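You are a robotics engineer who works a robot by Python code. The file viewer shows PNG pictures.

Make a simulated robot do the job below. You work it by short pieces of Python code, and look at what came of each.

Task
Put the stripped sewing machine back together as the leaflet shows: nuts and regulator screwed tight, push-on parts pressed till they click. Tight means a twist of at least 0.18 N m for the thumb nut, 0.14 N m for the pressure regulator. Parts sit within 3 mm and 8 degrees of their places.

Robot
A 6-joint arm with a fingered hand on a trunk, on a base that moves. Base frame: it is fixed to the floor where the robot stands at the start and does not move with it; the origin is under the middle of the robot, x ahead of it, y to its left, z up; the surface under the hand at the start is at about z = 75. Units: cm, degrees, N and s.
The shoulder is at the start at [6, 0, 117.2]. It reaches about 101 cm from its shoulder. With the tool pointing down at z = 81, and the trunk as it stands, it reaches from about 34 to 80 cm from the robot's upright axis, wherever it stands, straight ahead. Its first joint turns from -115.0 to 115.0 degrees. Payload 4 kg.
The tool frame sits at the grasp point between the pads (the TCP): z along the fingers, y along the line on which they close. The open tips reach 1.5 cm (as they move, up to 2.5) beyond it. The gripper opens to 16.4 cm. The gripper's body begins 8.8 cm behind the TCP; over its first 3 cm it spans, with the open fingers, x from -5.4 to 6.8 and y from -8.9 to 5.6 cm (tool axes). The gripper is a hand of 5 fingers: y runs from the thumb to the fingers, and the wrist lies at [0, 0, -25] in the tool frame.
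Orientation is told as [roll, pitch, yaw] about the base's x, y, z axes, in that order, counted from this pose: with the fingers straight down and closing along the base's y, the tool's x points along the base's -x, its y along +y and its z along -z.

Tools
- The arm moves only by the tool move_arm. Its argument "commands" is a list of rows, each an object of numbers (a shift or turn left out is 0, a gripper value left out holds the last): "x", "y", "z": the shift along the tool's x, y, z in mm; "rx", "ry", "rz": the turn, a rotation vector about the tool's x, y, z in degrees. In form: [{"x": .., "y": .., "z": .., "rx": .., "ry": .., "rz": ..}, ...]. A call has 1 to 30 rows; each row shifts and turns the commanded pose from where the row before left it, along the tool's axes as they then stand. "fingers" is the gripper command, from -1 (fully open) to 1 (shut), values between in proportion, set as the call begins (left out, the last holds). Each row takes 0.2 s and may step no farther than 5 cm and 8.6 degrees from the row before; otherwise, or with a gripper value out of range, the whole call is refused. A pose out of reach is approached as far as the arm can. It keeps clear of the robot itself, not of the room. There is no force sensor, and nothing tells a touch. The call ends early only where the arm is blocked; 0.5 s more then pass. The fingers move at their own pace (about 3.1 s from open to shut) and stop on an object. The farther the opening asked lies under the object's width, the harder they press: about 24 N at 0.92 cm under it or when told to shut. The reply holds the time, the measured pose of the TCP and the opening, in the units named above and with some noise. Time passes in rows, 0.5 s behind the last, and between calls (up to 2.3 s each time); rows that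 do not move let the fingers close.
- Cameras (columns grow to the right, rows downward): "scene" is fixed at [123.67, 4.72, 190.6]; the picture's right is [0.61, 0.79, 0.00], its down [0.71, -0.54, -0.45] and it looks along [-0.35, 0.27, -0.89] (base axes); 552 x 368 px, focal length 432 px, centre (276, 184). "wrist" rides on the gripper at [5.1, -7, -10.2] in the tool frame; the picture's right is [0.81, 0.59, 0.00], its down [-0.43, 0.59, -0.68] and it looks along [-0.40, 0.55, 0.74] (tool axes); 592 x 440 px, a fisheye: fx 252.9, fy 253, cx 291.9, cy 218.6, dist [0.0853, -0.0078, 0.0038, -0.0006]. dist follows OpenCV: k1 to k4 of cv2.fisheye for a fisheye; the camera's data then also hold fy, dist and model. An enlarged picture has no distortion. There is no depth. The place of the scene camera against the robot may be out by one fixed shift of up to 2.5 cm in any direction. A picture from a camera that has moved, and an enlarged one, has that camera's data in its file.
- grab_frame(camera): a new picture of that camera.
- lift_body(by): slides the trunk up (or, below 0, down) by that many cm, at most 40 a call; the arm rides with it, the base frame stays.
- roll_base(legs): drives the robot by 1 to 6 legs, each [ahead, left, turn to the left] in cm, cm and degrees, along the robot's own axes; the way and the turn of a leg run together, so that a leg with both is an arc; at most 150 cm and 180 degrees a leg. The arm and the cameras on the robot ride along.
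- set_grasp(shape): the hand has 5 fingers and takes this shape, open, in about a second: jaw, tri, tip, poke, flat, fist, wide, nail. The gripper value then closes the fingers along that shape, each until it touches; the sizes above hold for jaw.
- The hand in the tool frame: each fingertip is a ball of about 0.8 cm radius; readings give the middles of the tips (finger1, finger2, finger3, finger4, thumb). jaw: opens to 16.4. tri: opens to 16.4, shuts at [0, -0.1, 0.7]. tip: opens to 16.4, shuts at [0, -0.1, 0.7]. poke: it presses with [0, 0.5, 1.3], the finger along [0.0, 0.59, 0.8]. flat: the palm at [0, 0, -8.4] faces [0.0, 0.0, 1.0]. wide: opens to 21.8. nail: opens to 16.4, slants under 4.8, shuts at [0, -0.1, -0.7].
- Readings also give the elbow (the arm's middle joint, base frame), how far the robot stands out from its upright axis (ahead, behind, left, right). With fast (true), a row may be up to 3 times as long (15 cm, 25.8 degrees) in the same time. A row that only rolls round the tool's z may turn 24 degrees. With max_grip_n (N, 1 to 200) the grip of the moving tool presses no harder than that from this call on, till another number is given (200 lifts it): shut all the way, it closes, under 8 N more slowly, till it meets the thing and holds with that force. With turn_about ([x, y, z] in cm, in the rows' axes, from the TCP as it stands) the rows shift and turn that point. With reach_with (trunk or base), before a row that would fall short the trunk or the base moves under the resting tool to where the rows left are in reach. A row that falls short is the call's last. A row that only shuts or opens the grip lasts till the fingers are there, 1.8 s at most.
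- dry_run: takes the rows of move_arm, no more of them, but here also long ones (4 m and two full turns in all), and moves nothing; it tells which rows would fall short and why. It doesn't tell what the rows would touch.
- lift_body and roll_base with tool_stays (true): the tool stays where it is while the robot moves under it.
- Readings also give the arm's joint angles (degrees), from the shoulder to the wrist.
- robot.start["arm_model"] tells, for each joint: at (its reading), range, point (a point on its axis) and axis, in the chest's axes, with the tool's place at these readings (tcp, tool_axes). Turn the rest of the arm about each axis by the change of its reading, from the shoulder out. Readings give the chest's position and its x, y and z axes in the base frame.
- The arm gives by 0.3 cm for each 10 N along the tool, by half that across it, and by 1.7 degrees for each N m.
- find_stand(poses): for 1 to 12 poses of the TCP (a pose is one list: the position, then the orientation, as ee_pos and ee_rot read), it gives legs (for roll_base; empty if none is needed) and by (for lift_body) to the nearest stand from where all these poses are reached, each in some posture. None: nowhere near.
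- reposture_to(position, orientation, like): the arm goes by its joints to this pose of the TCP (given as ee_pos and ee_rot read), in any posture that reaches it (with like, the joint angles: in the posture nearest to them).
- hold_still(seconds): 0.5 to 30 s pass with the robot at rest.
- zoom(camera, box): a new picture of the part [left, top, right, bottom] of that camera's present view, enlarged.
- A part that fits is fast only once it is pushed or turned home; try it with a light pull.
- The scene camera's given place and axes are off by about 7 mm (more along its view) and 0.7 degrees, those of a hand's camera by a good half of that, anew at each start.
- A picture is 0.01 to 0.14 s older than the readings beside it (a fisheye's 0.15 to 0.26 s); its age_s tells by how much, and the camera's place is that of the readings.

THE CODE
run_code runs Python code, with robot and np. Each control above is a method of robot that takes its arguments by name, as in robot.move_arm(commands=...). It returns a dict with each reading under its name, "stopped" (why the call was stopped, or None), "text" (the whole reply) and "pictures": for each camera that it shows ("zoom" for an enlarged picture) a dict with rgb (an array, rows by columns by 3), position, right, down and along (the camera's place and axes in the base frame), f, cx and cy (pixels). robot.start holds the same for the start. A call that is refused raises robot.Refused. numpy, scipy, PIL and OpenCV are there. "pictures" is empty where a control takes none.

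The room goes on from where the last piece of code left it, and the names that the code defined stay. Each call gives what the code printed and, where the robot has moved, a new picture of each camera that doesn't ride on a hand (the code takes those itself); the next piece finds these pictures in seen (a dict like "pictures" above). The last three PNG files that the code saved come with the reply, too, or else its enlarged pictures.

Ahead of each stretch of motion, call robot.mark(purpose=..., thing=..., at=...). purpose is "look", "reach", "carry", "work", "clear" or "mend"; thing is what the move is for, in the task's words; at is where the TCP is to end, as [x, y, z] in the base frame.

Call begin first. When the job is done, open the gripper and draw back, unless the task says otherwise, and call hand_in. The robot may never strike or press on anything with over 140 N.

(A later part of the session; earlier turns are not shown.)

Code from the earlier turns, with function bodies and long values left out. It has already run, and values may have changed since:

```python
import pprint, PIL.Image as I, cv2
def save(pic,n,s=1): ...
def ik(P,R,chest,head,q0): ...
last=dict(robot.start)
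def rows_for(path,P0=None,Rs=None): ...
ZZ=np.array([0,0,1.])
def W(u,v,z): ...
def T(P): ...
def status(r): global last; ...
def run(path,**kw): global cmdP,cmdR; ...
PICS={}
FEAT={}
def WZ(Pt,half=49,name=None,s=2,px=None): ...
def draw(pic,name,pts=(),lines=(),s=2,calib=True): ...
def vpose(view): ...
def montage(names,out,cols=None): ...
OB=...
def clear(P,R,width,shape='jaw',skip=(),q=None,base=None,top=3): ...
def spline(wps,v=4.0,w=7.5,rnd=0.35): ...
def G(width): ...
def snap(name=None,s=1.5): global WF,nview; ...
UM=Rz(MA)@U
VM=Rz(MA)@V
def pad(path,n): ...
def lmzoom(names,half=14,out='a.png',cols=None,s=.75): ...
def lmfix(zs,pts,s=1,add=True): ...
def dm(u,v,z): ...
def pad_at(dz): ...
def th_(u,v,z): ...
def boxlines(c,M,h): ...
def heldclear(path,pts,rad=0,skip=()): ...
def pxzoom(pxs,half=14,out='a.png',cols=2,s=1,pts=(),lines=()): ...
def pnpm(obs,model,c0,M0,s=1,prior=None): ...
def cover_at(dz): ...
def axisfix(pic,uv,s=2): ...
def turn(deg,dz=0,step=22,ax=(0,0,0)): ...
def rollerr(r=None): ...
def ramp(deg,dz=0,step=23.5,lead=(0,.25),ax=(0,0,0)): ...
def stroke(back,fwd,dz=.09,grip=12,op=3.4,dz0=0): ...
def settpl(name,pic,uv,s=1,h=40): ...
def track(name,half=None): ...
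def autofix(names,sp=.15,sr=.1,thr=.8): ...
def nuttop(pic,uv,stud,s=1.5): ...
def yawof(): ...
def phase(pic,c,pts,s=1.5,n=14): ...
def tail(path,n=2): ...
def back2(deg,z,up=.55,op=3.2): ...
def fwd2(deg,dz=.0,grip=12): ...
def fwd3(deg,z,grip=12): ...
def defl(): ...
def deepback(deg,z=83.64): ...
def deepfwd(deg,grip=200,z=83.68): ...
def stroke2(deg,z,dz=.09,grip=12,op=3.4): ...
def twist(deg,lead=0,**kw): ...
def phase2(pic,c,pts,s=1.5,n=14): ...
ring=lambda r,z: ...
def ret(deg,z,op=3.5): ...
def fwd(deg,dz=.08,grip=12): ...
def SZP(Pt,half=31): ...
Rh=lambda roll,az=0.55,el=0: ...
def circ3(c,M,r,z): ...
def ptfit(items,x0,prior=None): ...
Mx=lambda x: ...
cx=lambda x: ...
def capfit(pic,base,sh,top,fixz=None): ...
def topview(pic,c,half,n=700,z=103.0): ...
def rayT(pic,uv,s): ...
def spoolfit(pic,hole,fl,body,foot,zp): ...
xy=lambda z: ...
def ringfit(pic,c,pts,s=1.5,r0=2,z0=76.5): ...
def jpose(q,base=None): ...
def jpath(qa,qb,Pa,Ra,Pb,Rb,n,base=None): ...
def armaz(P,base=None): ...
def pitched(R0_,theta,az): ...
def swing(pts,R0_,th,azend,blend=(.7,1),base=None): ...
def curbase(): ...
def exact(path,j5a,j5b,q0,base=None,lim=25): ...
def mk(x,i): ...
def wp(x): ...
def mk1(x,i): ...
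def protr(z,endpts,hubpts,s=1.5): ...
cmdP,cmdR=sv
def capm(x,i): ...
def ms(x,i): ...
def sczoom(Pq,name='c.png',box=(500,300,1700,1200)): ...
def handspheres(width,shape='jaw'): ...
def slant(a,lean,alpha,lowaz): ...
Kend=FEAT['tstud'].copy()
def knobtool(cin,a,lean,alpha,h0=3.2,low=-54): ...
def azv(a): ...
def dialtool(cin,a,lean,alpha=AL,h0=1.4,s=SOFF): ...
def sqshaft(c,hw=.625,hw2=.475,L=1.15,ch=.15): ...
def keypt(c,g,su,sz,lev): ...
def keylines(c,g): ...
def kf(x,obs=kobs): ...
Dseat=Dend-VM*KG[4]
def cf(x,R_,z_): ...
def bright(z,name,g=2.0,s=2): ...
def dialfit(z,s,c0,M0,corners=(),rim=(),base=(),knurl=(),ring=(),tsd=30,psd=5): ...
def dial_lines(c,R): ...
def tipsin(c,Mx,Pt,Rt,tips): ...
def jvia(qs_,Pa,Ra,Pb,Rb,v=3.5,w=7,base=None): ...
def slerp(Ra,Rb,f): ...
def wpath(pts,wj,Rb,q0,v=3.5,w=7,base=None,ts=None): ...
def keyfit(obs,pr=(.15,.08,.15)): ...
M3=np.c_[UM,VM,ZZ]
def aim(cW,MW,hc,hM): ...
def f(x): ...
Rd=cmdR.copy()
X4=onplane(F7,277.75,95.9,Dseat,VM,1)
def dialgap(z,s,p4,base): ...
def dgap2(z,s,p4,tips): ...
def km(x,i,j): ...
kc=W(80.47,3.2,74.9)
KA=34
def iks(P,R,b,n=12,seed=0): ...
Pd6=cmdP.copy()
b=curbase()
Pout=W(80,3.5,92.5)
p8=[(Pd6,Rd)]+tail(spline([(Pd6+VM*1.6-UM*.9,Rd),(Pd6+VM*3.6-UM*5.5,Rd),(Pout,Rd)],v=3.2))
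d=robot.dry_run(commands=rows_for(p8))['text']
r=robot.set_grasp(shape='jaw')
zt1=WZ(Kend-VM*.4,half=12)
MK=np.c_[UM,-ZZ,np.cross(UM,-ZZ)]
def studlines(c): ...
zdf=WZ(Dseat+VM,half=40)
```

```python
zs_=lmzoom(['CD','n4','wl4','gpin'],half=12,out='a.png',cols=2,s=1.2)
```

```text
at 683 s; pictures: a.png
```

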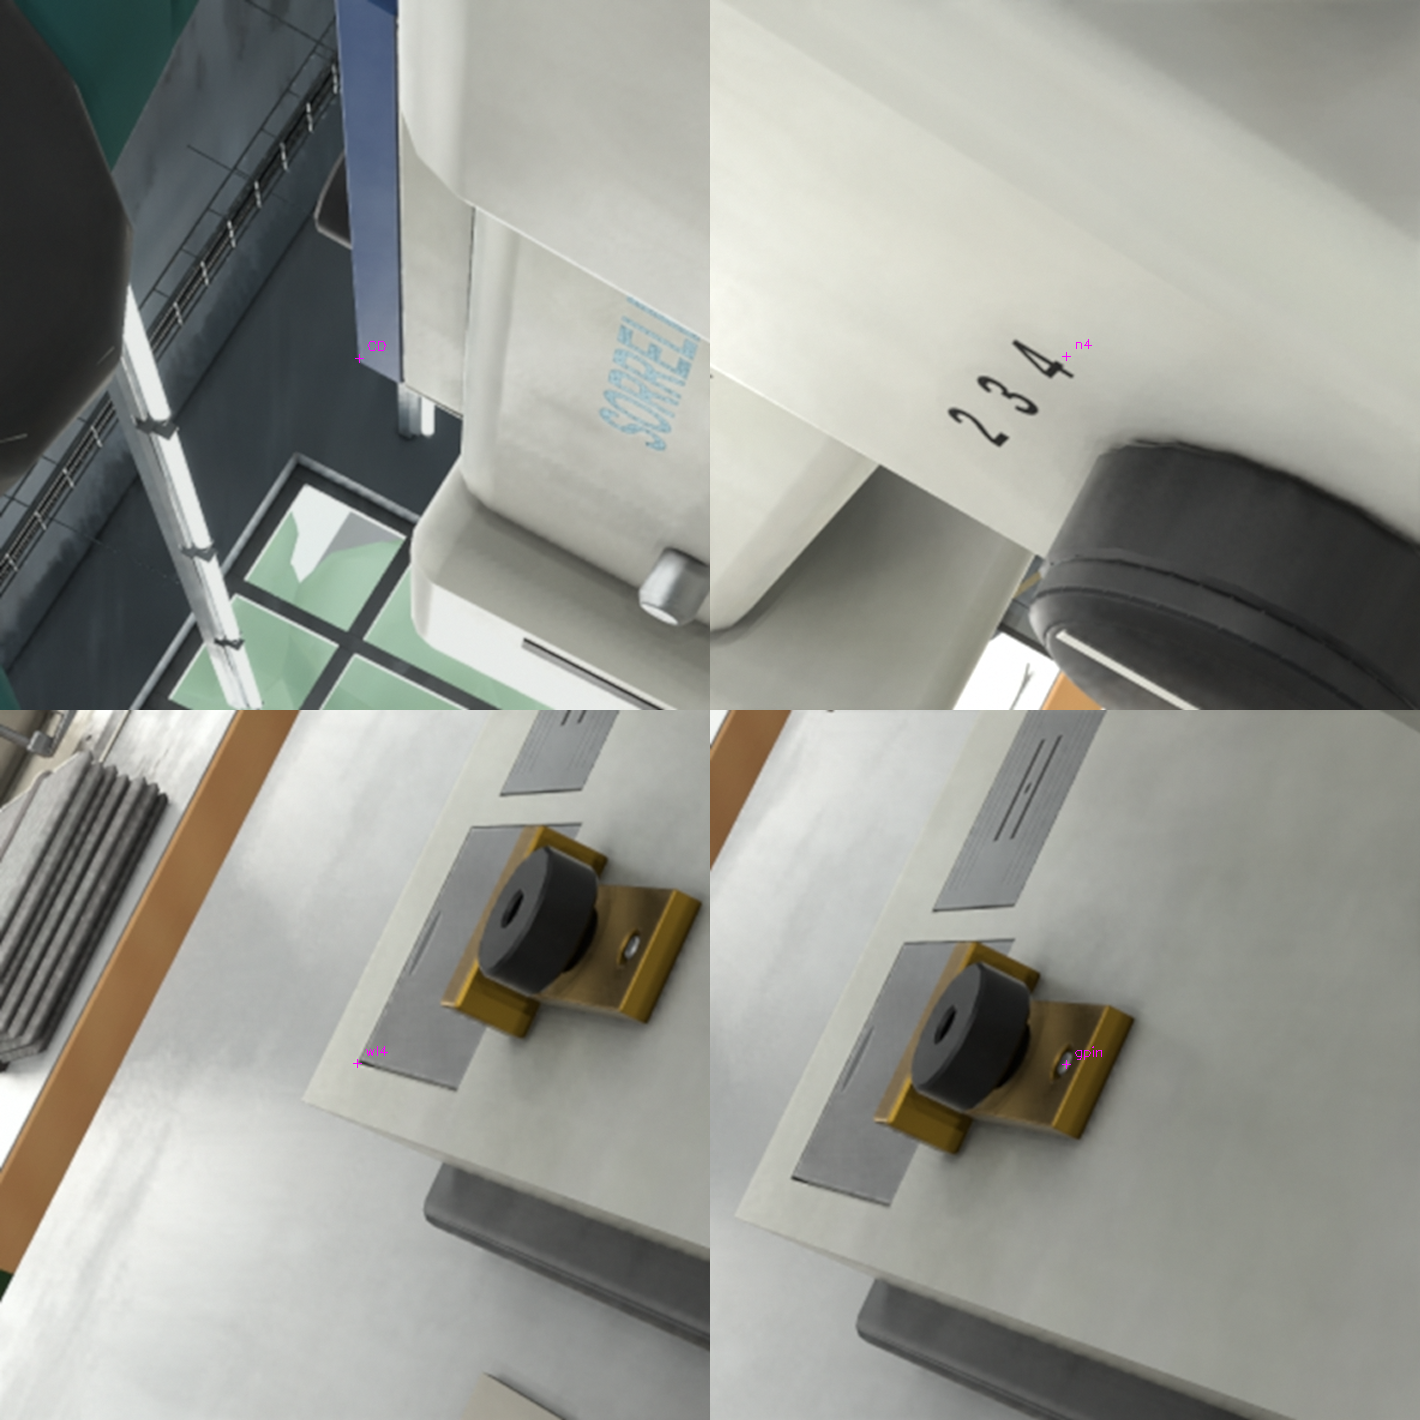

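```python
def sm(x,i): return circ3(Kend+M3@x[:3],MK,*[(x[3],0),(x[4],-.17),(x[4],-x[5])][i])
it=[]
for p,PP in ((zt1,[[(311,355),(349,377),(335,373)],[(307,340),(362,368)],[(331,299),(385,327),(360,307)]]),(PICS['tstud_a'],[[(361,233),(463,316),(418,266)],[(325,250),(462,350)],[(239,393),(362,503),(293,460)]])):
    it+=[(p,1.2,PP[i],(lambda x,i=i:sm(x,i))) for i in range(3)]
xs=ptfit(it,[0,0,.3,.37,.5,1.12]); Kend2=Kend+M3@xs[:3]; print(T(Kend2),xs)
def studlines(c): return [circ3(c,MK,xs[3],0),circ3(c,MK,xs[4],-.17),circ3(c,MK,xs[4],-xs[5])]
draw(zt1,'t0.png',lines=studlines(Kend2),s=1.2); draw(zs_['CD'],'t1.png',lines=studlines(Kend2),s=1.2)
draw(PICS['tstud_a'],'t2.png',lines=studlines(Kend2),s=1.2); draw(PICS['tstud_b'],'t3.png',lines=studlines(Kend2),s=1.2)
montage(['t0.png','t1.png','t2.png','t3.png'],'b.png',2)
KL=-53
Pk,Rk=knobtool(kc,-ZZ,azv(KL),KA,3.3,-54); print(T(Pk))
app=(Rk[:,2]-ZZ); app/=np.linalg.norm(app)
Ppre=Pk-app*3.2
qk,_=ik(Ppre,Rk,b[0],b[1],np.array([-2,43,0,96,-57,33,66.]))
qA=np.array(last['joint angles'])
p9,qs=wpath([W(78.5,5,90.5),W(78.6,5.3,86),Ppre],[qA[4:]+(qk[4:]-qA[4:])*.35,qA[4:]+(qk[4:]-qA[4:])*.78,qk[4:]],Rk,qA,v=3,w=7.6); p9=tail(p9)
ws=np.clip(15.6-1.0*np.arange(len(p9)),4.8,16)
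for (P_,R_),q,w_ in zip(p9,qs,ws): print(T(P_),np.round(q),clear(P_,R_,w_,'jaw',q=q,base=b,top=2))
print(robot.dry_run(commands=rows_for(p9))['text'][:30],max(np.linalg.norm([r_['rx'],r_['ry'],r_['rz']]) for r_ in rows_for(p9)))
```

```text
rms px 1.77 sd [0.01 0.   0.02 0.01 0.01 0.  ]
[119.92  -3.57  98.43] [-0.08  0.03  0.32  0.41  0.54  1.08]
[80.25  3.49 78.74]
[79.85  3.65 92.35] [ -13.   46.    0.  106. -112.   78.   -6.] [(4.6, 'p_ten', 'nail'), (6.9, 'leaf', 'f4')]
[79.55  3.93 92.04] [ -13.   44.    0.  106. -108.   75.   -1.] [(4.4, 'p_ten', 'nail'), (7.5, 'leaf', 'f4')]
[79.27  4.21 91.73] [ -14.   43.    0.  106. -104.   73.    3.] [(4.5, 'p_ten', 'nail'), (7.7, 'p_rack', 'f2')]
[79.    4.47 91.4 ] [ -14.   42.    0.  105. -101.   70.    7.] [(4.8, 'p_ten', 'nail'), (7.9, 'p_rack', 'f2')]
[78.76  4.72 91.04] [-14.  41.   0. 105. -97.  68.  11.] [(5.2, 'p_ten', 'nail'), (8.1, 'leaf', 'f3')]
[78.56  4.93 90.65] [-14.  40.   0. 105. -94.  65.  15.] [(5.6, 'p_ten', 'nail'), (7.9, 'leaf', 'f3')]
[78.4   5.11 90.21] [-14.  39.   0. 104. -90.  62.  19.] [(6.1, 'p_ten', 'nail'), (8.0, 'leaf', 'f3')]
[78.31  5.25 89.74] [-13.  38.   0. 104. -87.  60.  23.] [(6.5, 'p_ten', 'nail'), (8.1, 'leaf', 'f3')]
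[78.25  5.35 89.25] [-13.  37.   0. 103. -84.  57.  27.] [(6.7, 'p_ten', 'nail'), (8.4, 'leaf', 'f3')]
[78.24  5.41 88.73] [-12.  37.   0. 103. -81.  55.  31.] [(6.6, 'p_ten', 'nail'), (8.5, 'p_rack', 'f1')]
[78.27  5.44 88.18] [-11.  37.   0. 102. -77.  53.  35.] [(6.2, 'p_ten', 'nail'), (8.2, 'p_rack', 'f1')]
[78.33  5.44 87.59] [-11.  36.   0. 102. -74.  50.  39.] [(5.8, 'p_ten', 'nail'), (7.8, 'p_rack', 'f1')]
[78.42  5.41 86.95] [-10.  36.   0. 101. -71.  48.  42.] [(5.2, 'p_ten', 'nail'), (7.3, 'p_rack', 'f1')]
[78.56  5.33 86.22] [ -9.  36.   0. 101. -68.  46.  46.] [(4.6, 'p_ten', 'nail'), (6.7, 'p_rack', 'f1')]
[78.73  5.2  85.39] [ -7.  37.   0. 100. -65.  43.  50.] [(3.9, 'p_ten', 'nail'), (6.2, 'p_rack', 'f1')]
[78.93  5.02 84.54] [ -6.  37.   0.  99. -62.  41.  54.] [(3.3, 'p_ten', 'nail'), (5.8, 'p_rack', 'f1')]
[79.17  4.79 83.63] [ -5.  38.   0.  99. -58.  39.  57.] [(2.6, 'p_ten', 'nail'), (5.2, 'p_rack', 'nail')]
[79.48  4.47 82.53] [ -4.  39.   0.  98. -55.  36.  61.] [(1.9, 'p_ten', 'nail'), (4.0, 'p_rack', 'nail')]
[79.66  4.26 81.89] [ -3.  39.   0.  97. -54.  35.  63.] [(1.6, 'p_ten', 'nail'), (3.4, 'p_rack', 'f5')]
every row is in reach
fingerti 7.593166473504709
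at 683 s; pictures: scene, b.png
```

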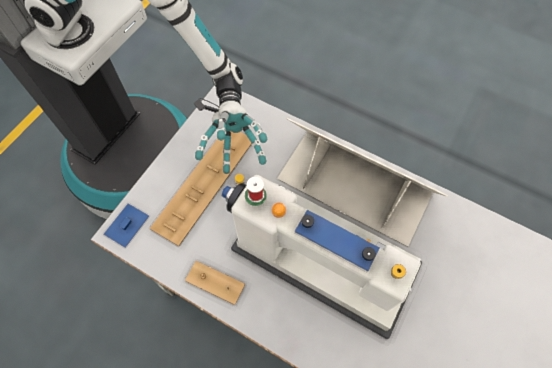

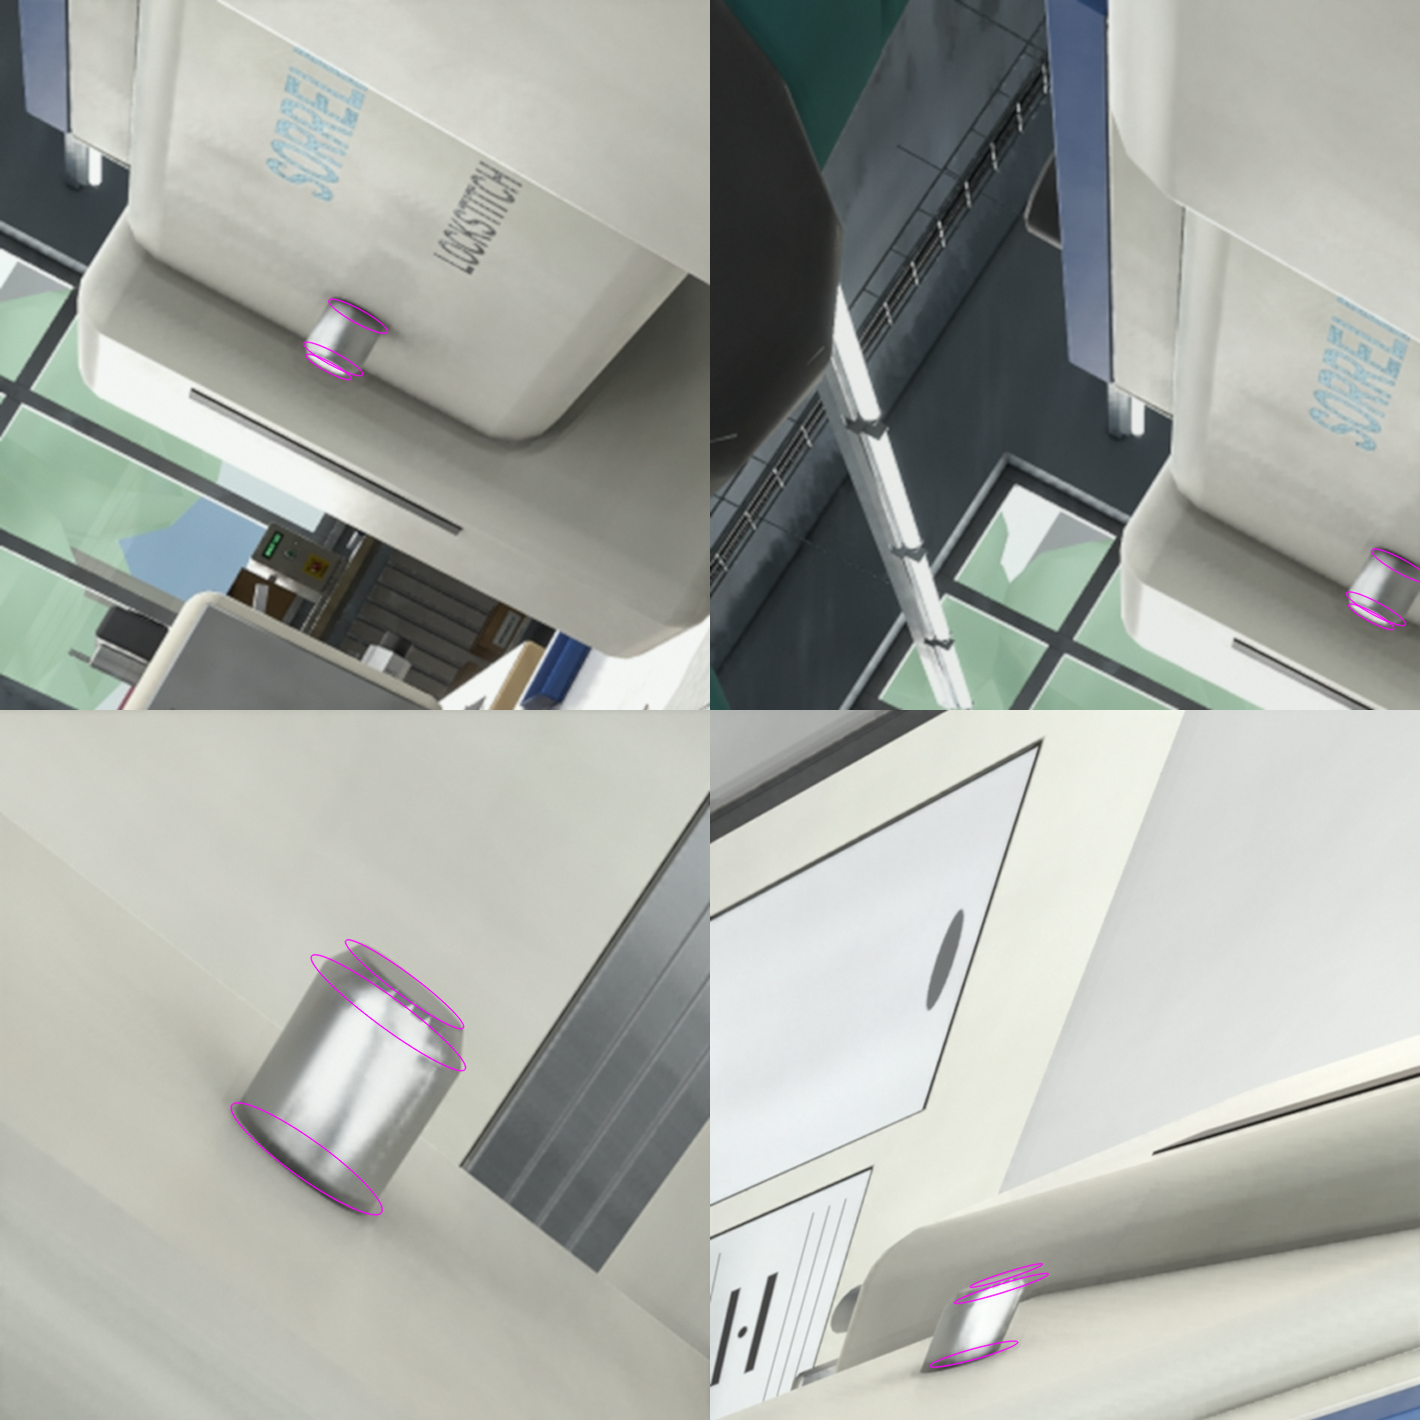

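```python
Kend=W(119.96,-3.57,98.42); Kseat=Kend-VM*1.1; FEAT['tstud']=Kend.copy()
OB['tstud']=('cyl',Kend-VM*.55,MK.copy(),.55,.5)
def studlines(c): return [circ3(c,MK,.37,0),circ3(c,MK,.5,-.17),circ3(c,MK,.5,-1.1)]
robot.mark(purpose='reach',thing='tension knob',at=[float(x) for x in Pk])
r=run(p9,fingers=G(4.8),max_grip_n=8)
snap('a.png')
KP=[(1.1,0),(1.48,1.21),(1.48,1.8),(1.35,2.58),(1.33,3.72)]
def knoblines(c,R): return [circ3(c,R,a,z_) for a,z_ in KP]
zk1=WZ(kc+ZZ*2,half=45); draw(zk1,'b.png',lines=knoblines(kc,np.eye(3)),s=2)
zs_k=SZP(kc+ZZ*2,31); draw(zs_k,'c.png',lines=knoblines(kc,np.eye(3)),s=4); I.open('c.png').crop((600,250,1700,1150)).save('c.png')
```

```text
t 687.7 stop None T [79.54  4.31 81.82] err(uvz) [-0.15  0.07  0.02] rot [28.5, -19.1, -90.0] rerr [0.09 0.11 0.3 ] w 4.76 q [-2.8, 38.8, 0.0, 97.9, -53.6, 34.7, 62.4]
at 688 s; pictures: scene, a.png, b.png, c.png
```

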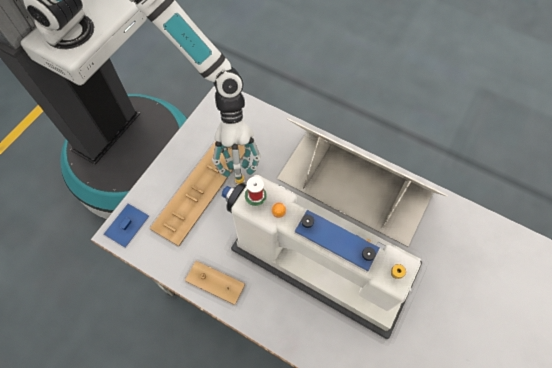

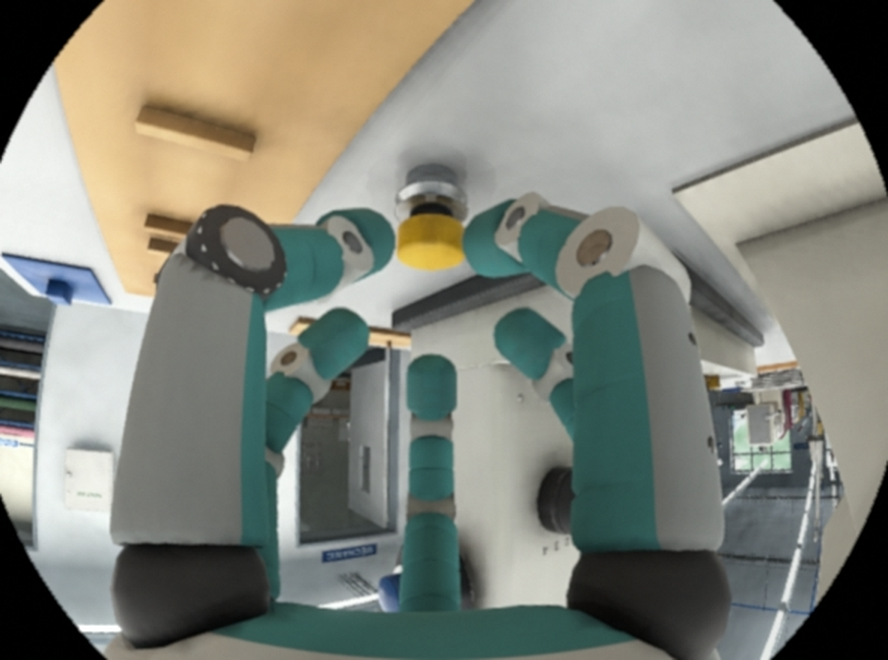

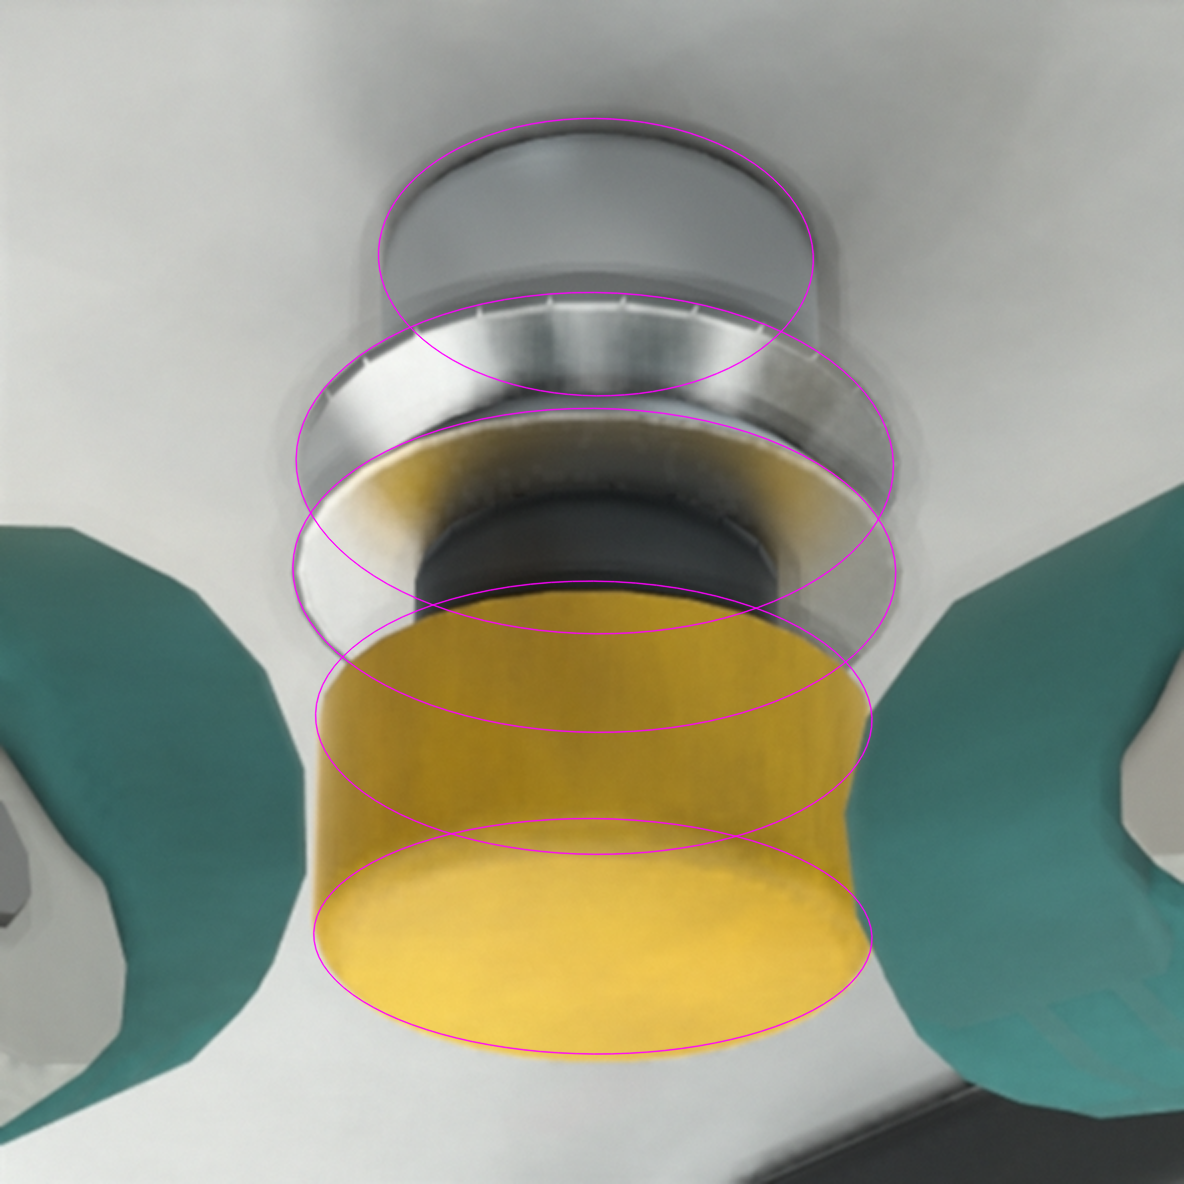

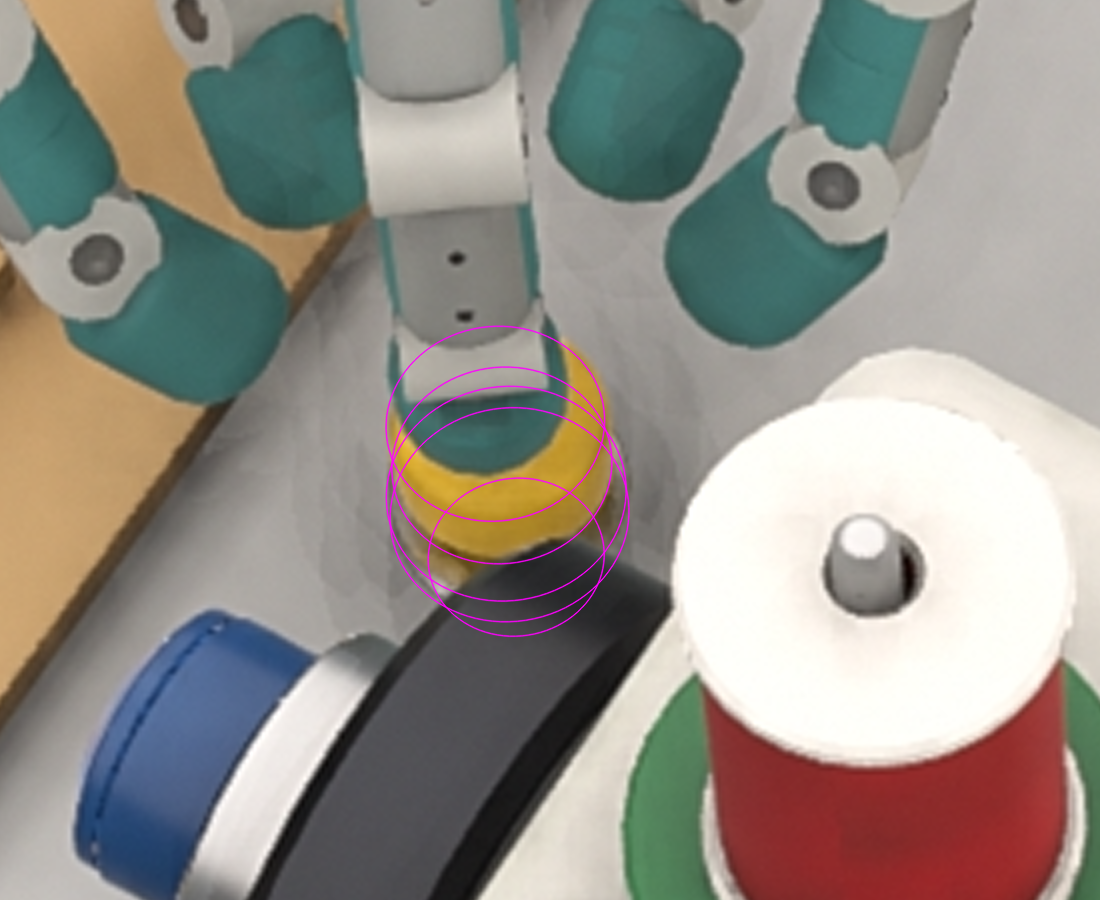

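```python
KPTS=[[(385,240),(430,180),(510,143),(590,133),(690,147),(770,190),(812,245)],[(328,394),(365,358),(415,330),(480,310),(550,298),(624,297),(696,307),(762,327),(816,355),(298,460),(899,462)],[(293,570),(310,510),(380,455),(480,418),(590,410),(720,425),(820,470),(900,570),(880,630),(315,632)],[(325,694),(370,640),(460,604),(590,590),(720,604),(800,635),(868,705)],[(315,925),(350,995),(450,1042),(595,1062),(740,1042),(840,990)]]
def km(x,i): return circ3(np.array([x[0],x[1],74.9]),np.eye(3),x[2+i],0 if i==0 else x[6+i])
xk=ptfit([(zk1,2,KPTS[i],(lambda x,i=i:km(x,i))) for i in range(5)],[kc[0],kc[1],1.1,1.5,1.5,1.35,1.33,1.2,1.8,2.6,3.72],prior=lambda x:(x[:2]-kc[:2])/.03)
kcm=np.array([xk[0],xk[1],74.9]); KP=[(xk[2+i],0 if i==0 else xk[6+i]) for i in range(5)]; print(T(kcm),np.round(KP,2))
Pt,Rt=vpose(WF['view'])
Pk,Rk=knobtool(kcm,-ZZ,azv(KL),KA,3.3,-54); Pk=Pk+(cmdP-Pt)*np.array([.7,.7,1]); print(T(cmdP-Pt))
r=run(tail(spline([(Pk,Rk)],v=1.3),1))
snap(); Pt,Rt=vpose(WF['view']); MKt=np.c_[-azv(KL),np.cross(ZZ,-azv(KL)),ZZ]; print(tipsin(kcm,MKt,Pt,Rt,last['fingertips']))
zk2=WZ(kcm+ZZ*2,half=50); draw(zk2,'b.png',lines=knoblines(kcm,np.eye(3)),s=1.6)
```

```text
rms px 1.93 sd [0.01 0.   0.01 0.   0.   0.   0.   0.01 0.01 0.01 0.  ]
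[80.54  3.12 74.9 ] [[1.11 0.  ]
 [1.5  1.17]
 [1.5  1.75]
 [1.35 2.55]
 [1.34 3.7 ]]
[ 0.07 -0.12  0.04]
t 689.0 stop None T [80.34  3.51 78.72] err(uvz) [-0.02  0.18 -0.06] rot [28.5, -19.1, -90.0] rerr [0.09 0.11 0.3 ] w 4.76 q [-1.8, 43.0, 0.0, 95.9, -56.4, 32.9, 64.9]
[[ 2.19 -1.81  1.89]
 [-0.82 -3.15  3.87]
 [-2.72  0.02  5.11]
 [-0.75  3.    3.85]
 [ 2.13  1.93  1.76]]
at 689 s; pictures: scene, b.png
```

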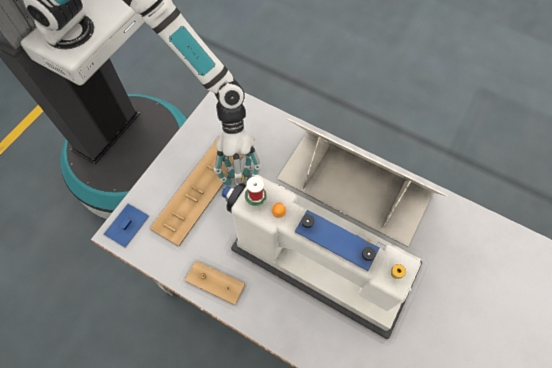

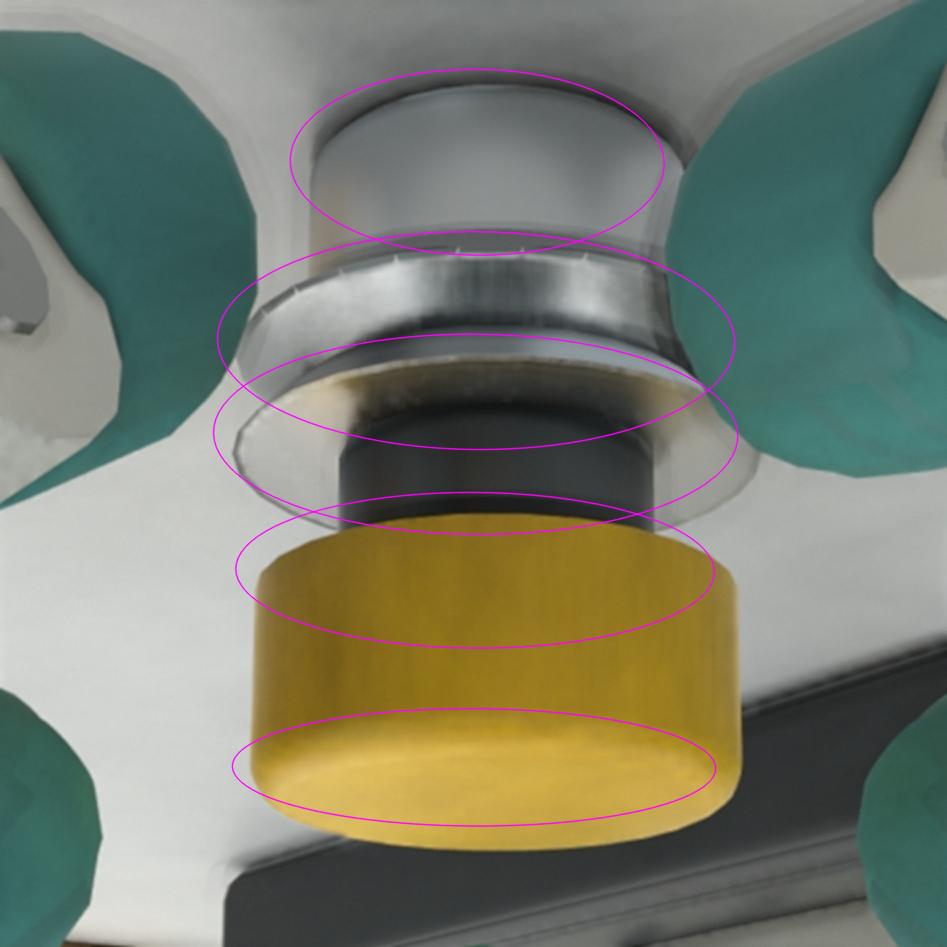

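```python
Pk2=cmdP-MKt[:,1]*.11+ZZ*.1
r=run([(Pk2,Rk)]*2+[(Pk2,Rk)]*5,fingers=G(2.1),max_grip_n=6); defl()
snap('a.png'); Pt,Rt=vpose(WF['view']); print(tipsin(kcm,MKt,Pt,Rt,last['fingertips']))
zk3=WZ(kcm+ZZ*2,half=50); draw(zk3,'b.png',lines=knoblines(kcm,np.eye(3)),s=2)
zs_k=SZP(kc+ZZ*2,31); draw(zs_k,'c.png',lines=[],s=4); I.open('c.png').crop((600,250,1700,1150)).save('c.png')
```

```text
t 690.5 stop None T [80.37  3.47 78.86] err(uvz) [-0.09  0.07 -0.02] rot [28.5, -19.1, -90.0] rerr [0.09 0.11 0.3 ] w 2.58 q [-1.9, 43.0, 0.0, 95.7, -56.2, 33.0, 64.6]
defl [ 0.   0.4  0.3 -2.   0.3] r [2.04 1.96 1.82 2.   1.88] z [0.64 0.65 0.65 0.65 0.64] roll -0.24
[[ 1.4  -1.29  2.46]
 [-0.48 -1.96  3.72]
 [-1.49 -0.09  4.4 ]
 [-0.56  1.78  3.76]
 [ 1.29  1.01  2.53]]
at 691 s; pictures: scene, a.png, b.png, c.png
```

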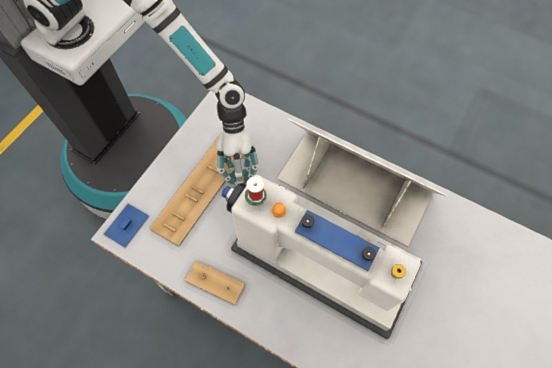

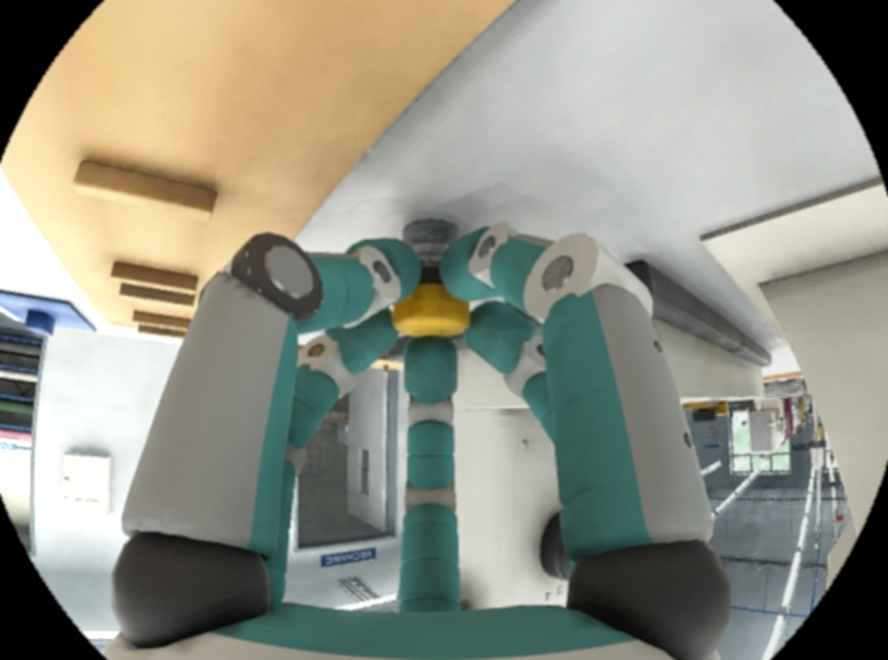

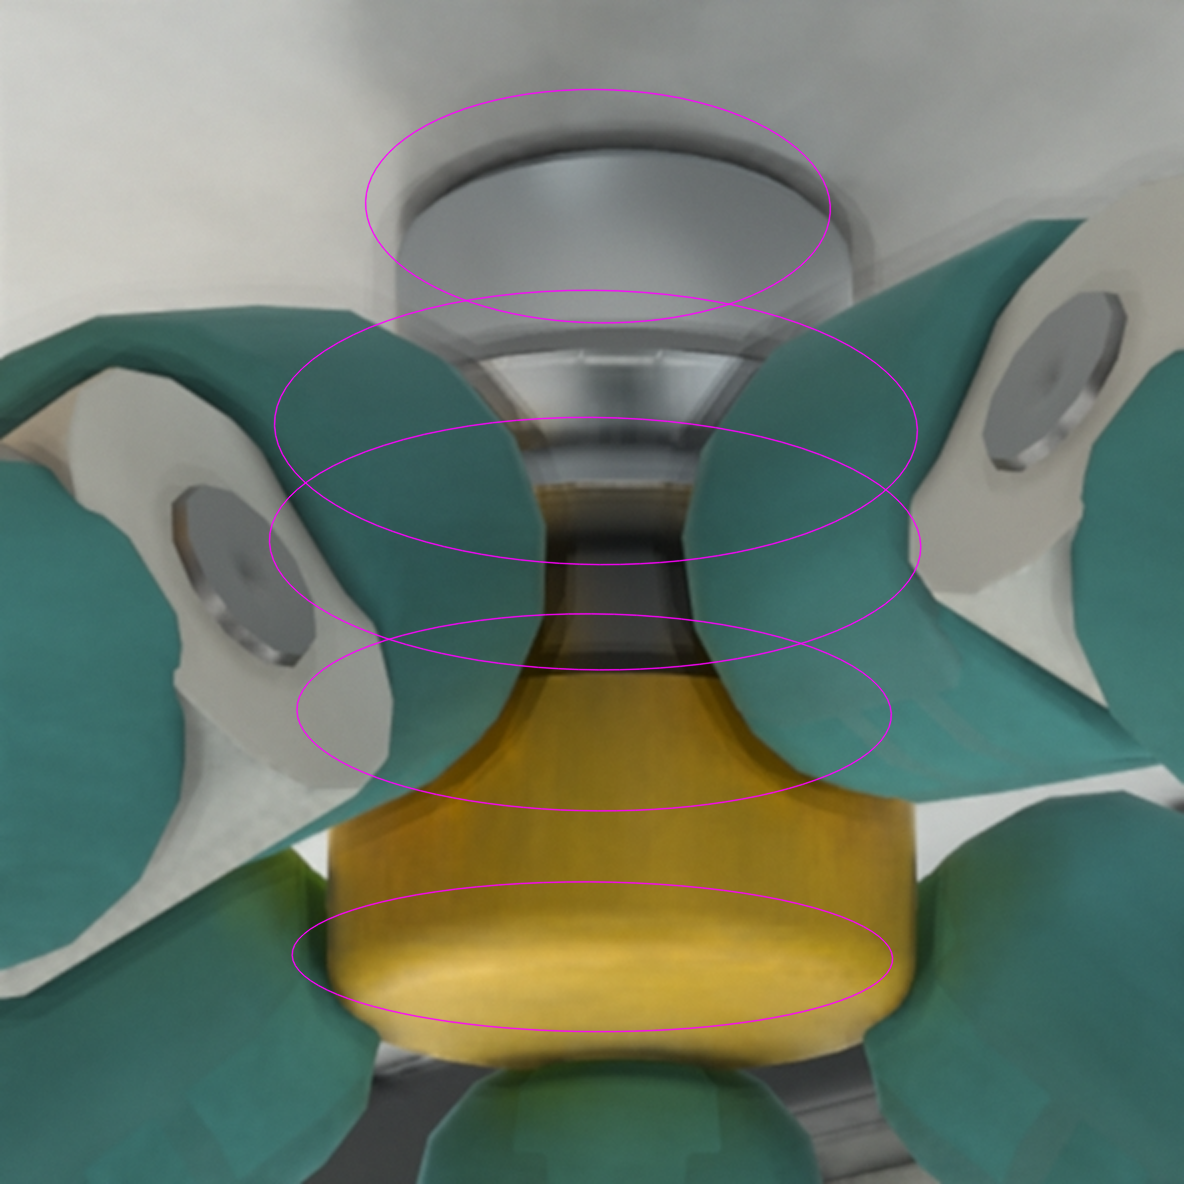

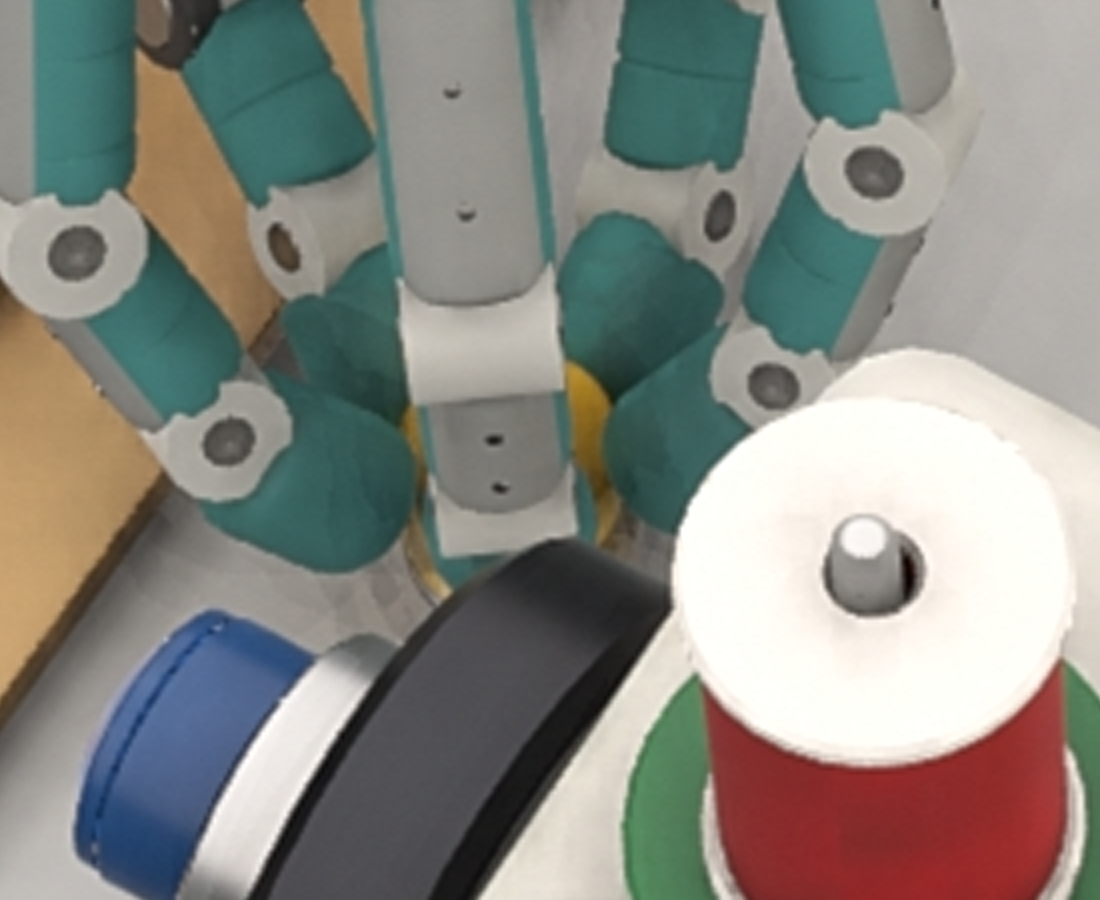

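```python
robot.mark(purpose='carry',thing='tension knob',at=[float(x) for x in knobtool(Kseat,-VM,-ZZ,KA,3.3,-54)[0]])
P0c=cmdP.copy()
r=run([(P0c+ZZ*h,Rk) for h in (.3,1,2,2.7,3,3)],fingers=G(2.1),max_grip_n=9); defl()
snap('a.png'); Pt,Rt=vpose(WF['view'])
zk4=WZ(kcm+ZZ*5.2,half=50); save(zk4,'b.png',2)
zs_k=SZP(kc+ZZ*4,31); draw(zs_k,'c.png',lines=[],s=4); I.open('c.png').crop((600,250,1700,1150)).save('c.png')
```

```text
t 691.8 stop None T [80.26  3.52 81.79] err(uvz) [-0.19  0.13 -0.09] rot [28.5, -19.2, -89.9] rerr [-0.01  0.11  0.4 ] w 2.59 q [-1.9, 39.8, 0.0, 96.0, -52.7, 34.7, 60.4]
defl [-2.6 -2.2 -0.3  0.4  0.3] r [2.02 2.02 1.88 1.87 1.88] z [0.59 0.51 0.48 0.45 0.64] roll -0.37
at 692 s; pictures: scene, a.png, b.png, c.png
```

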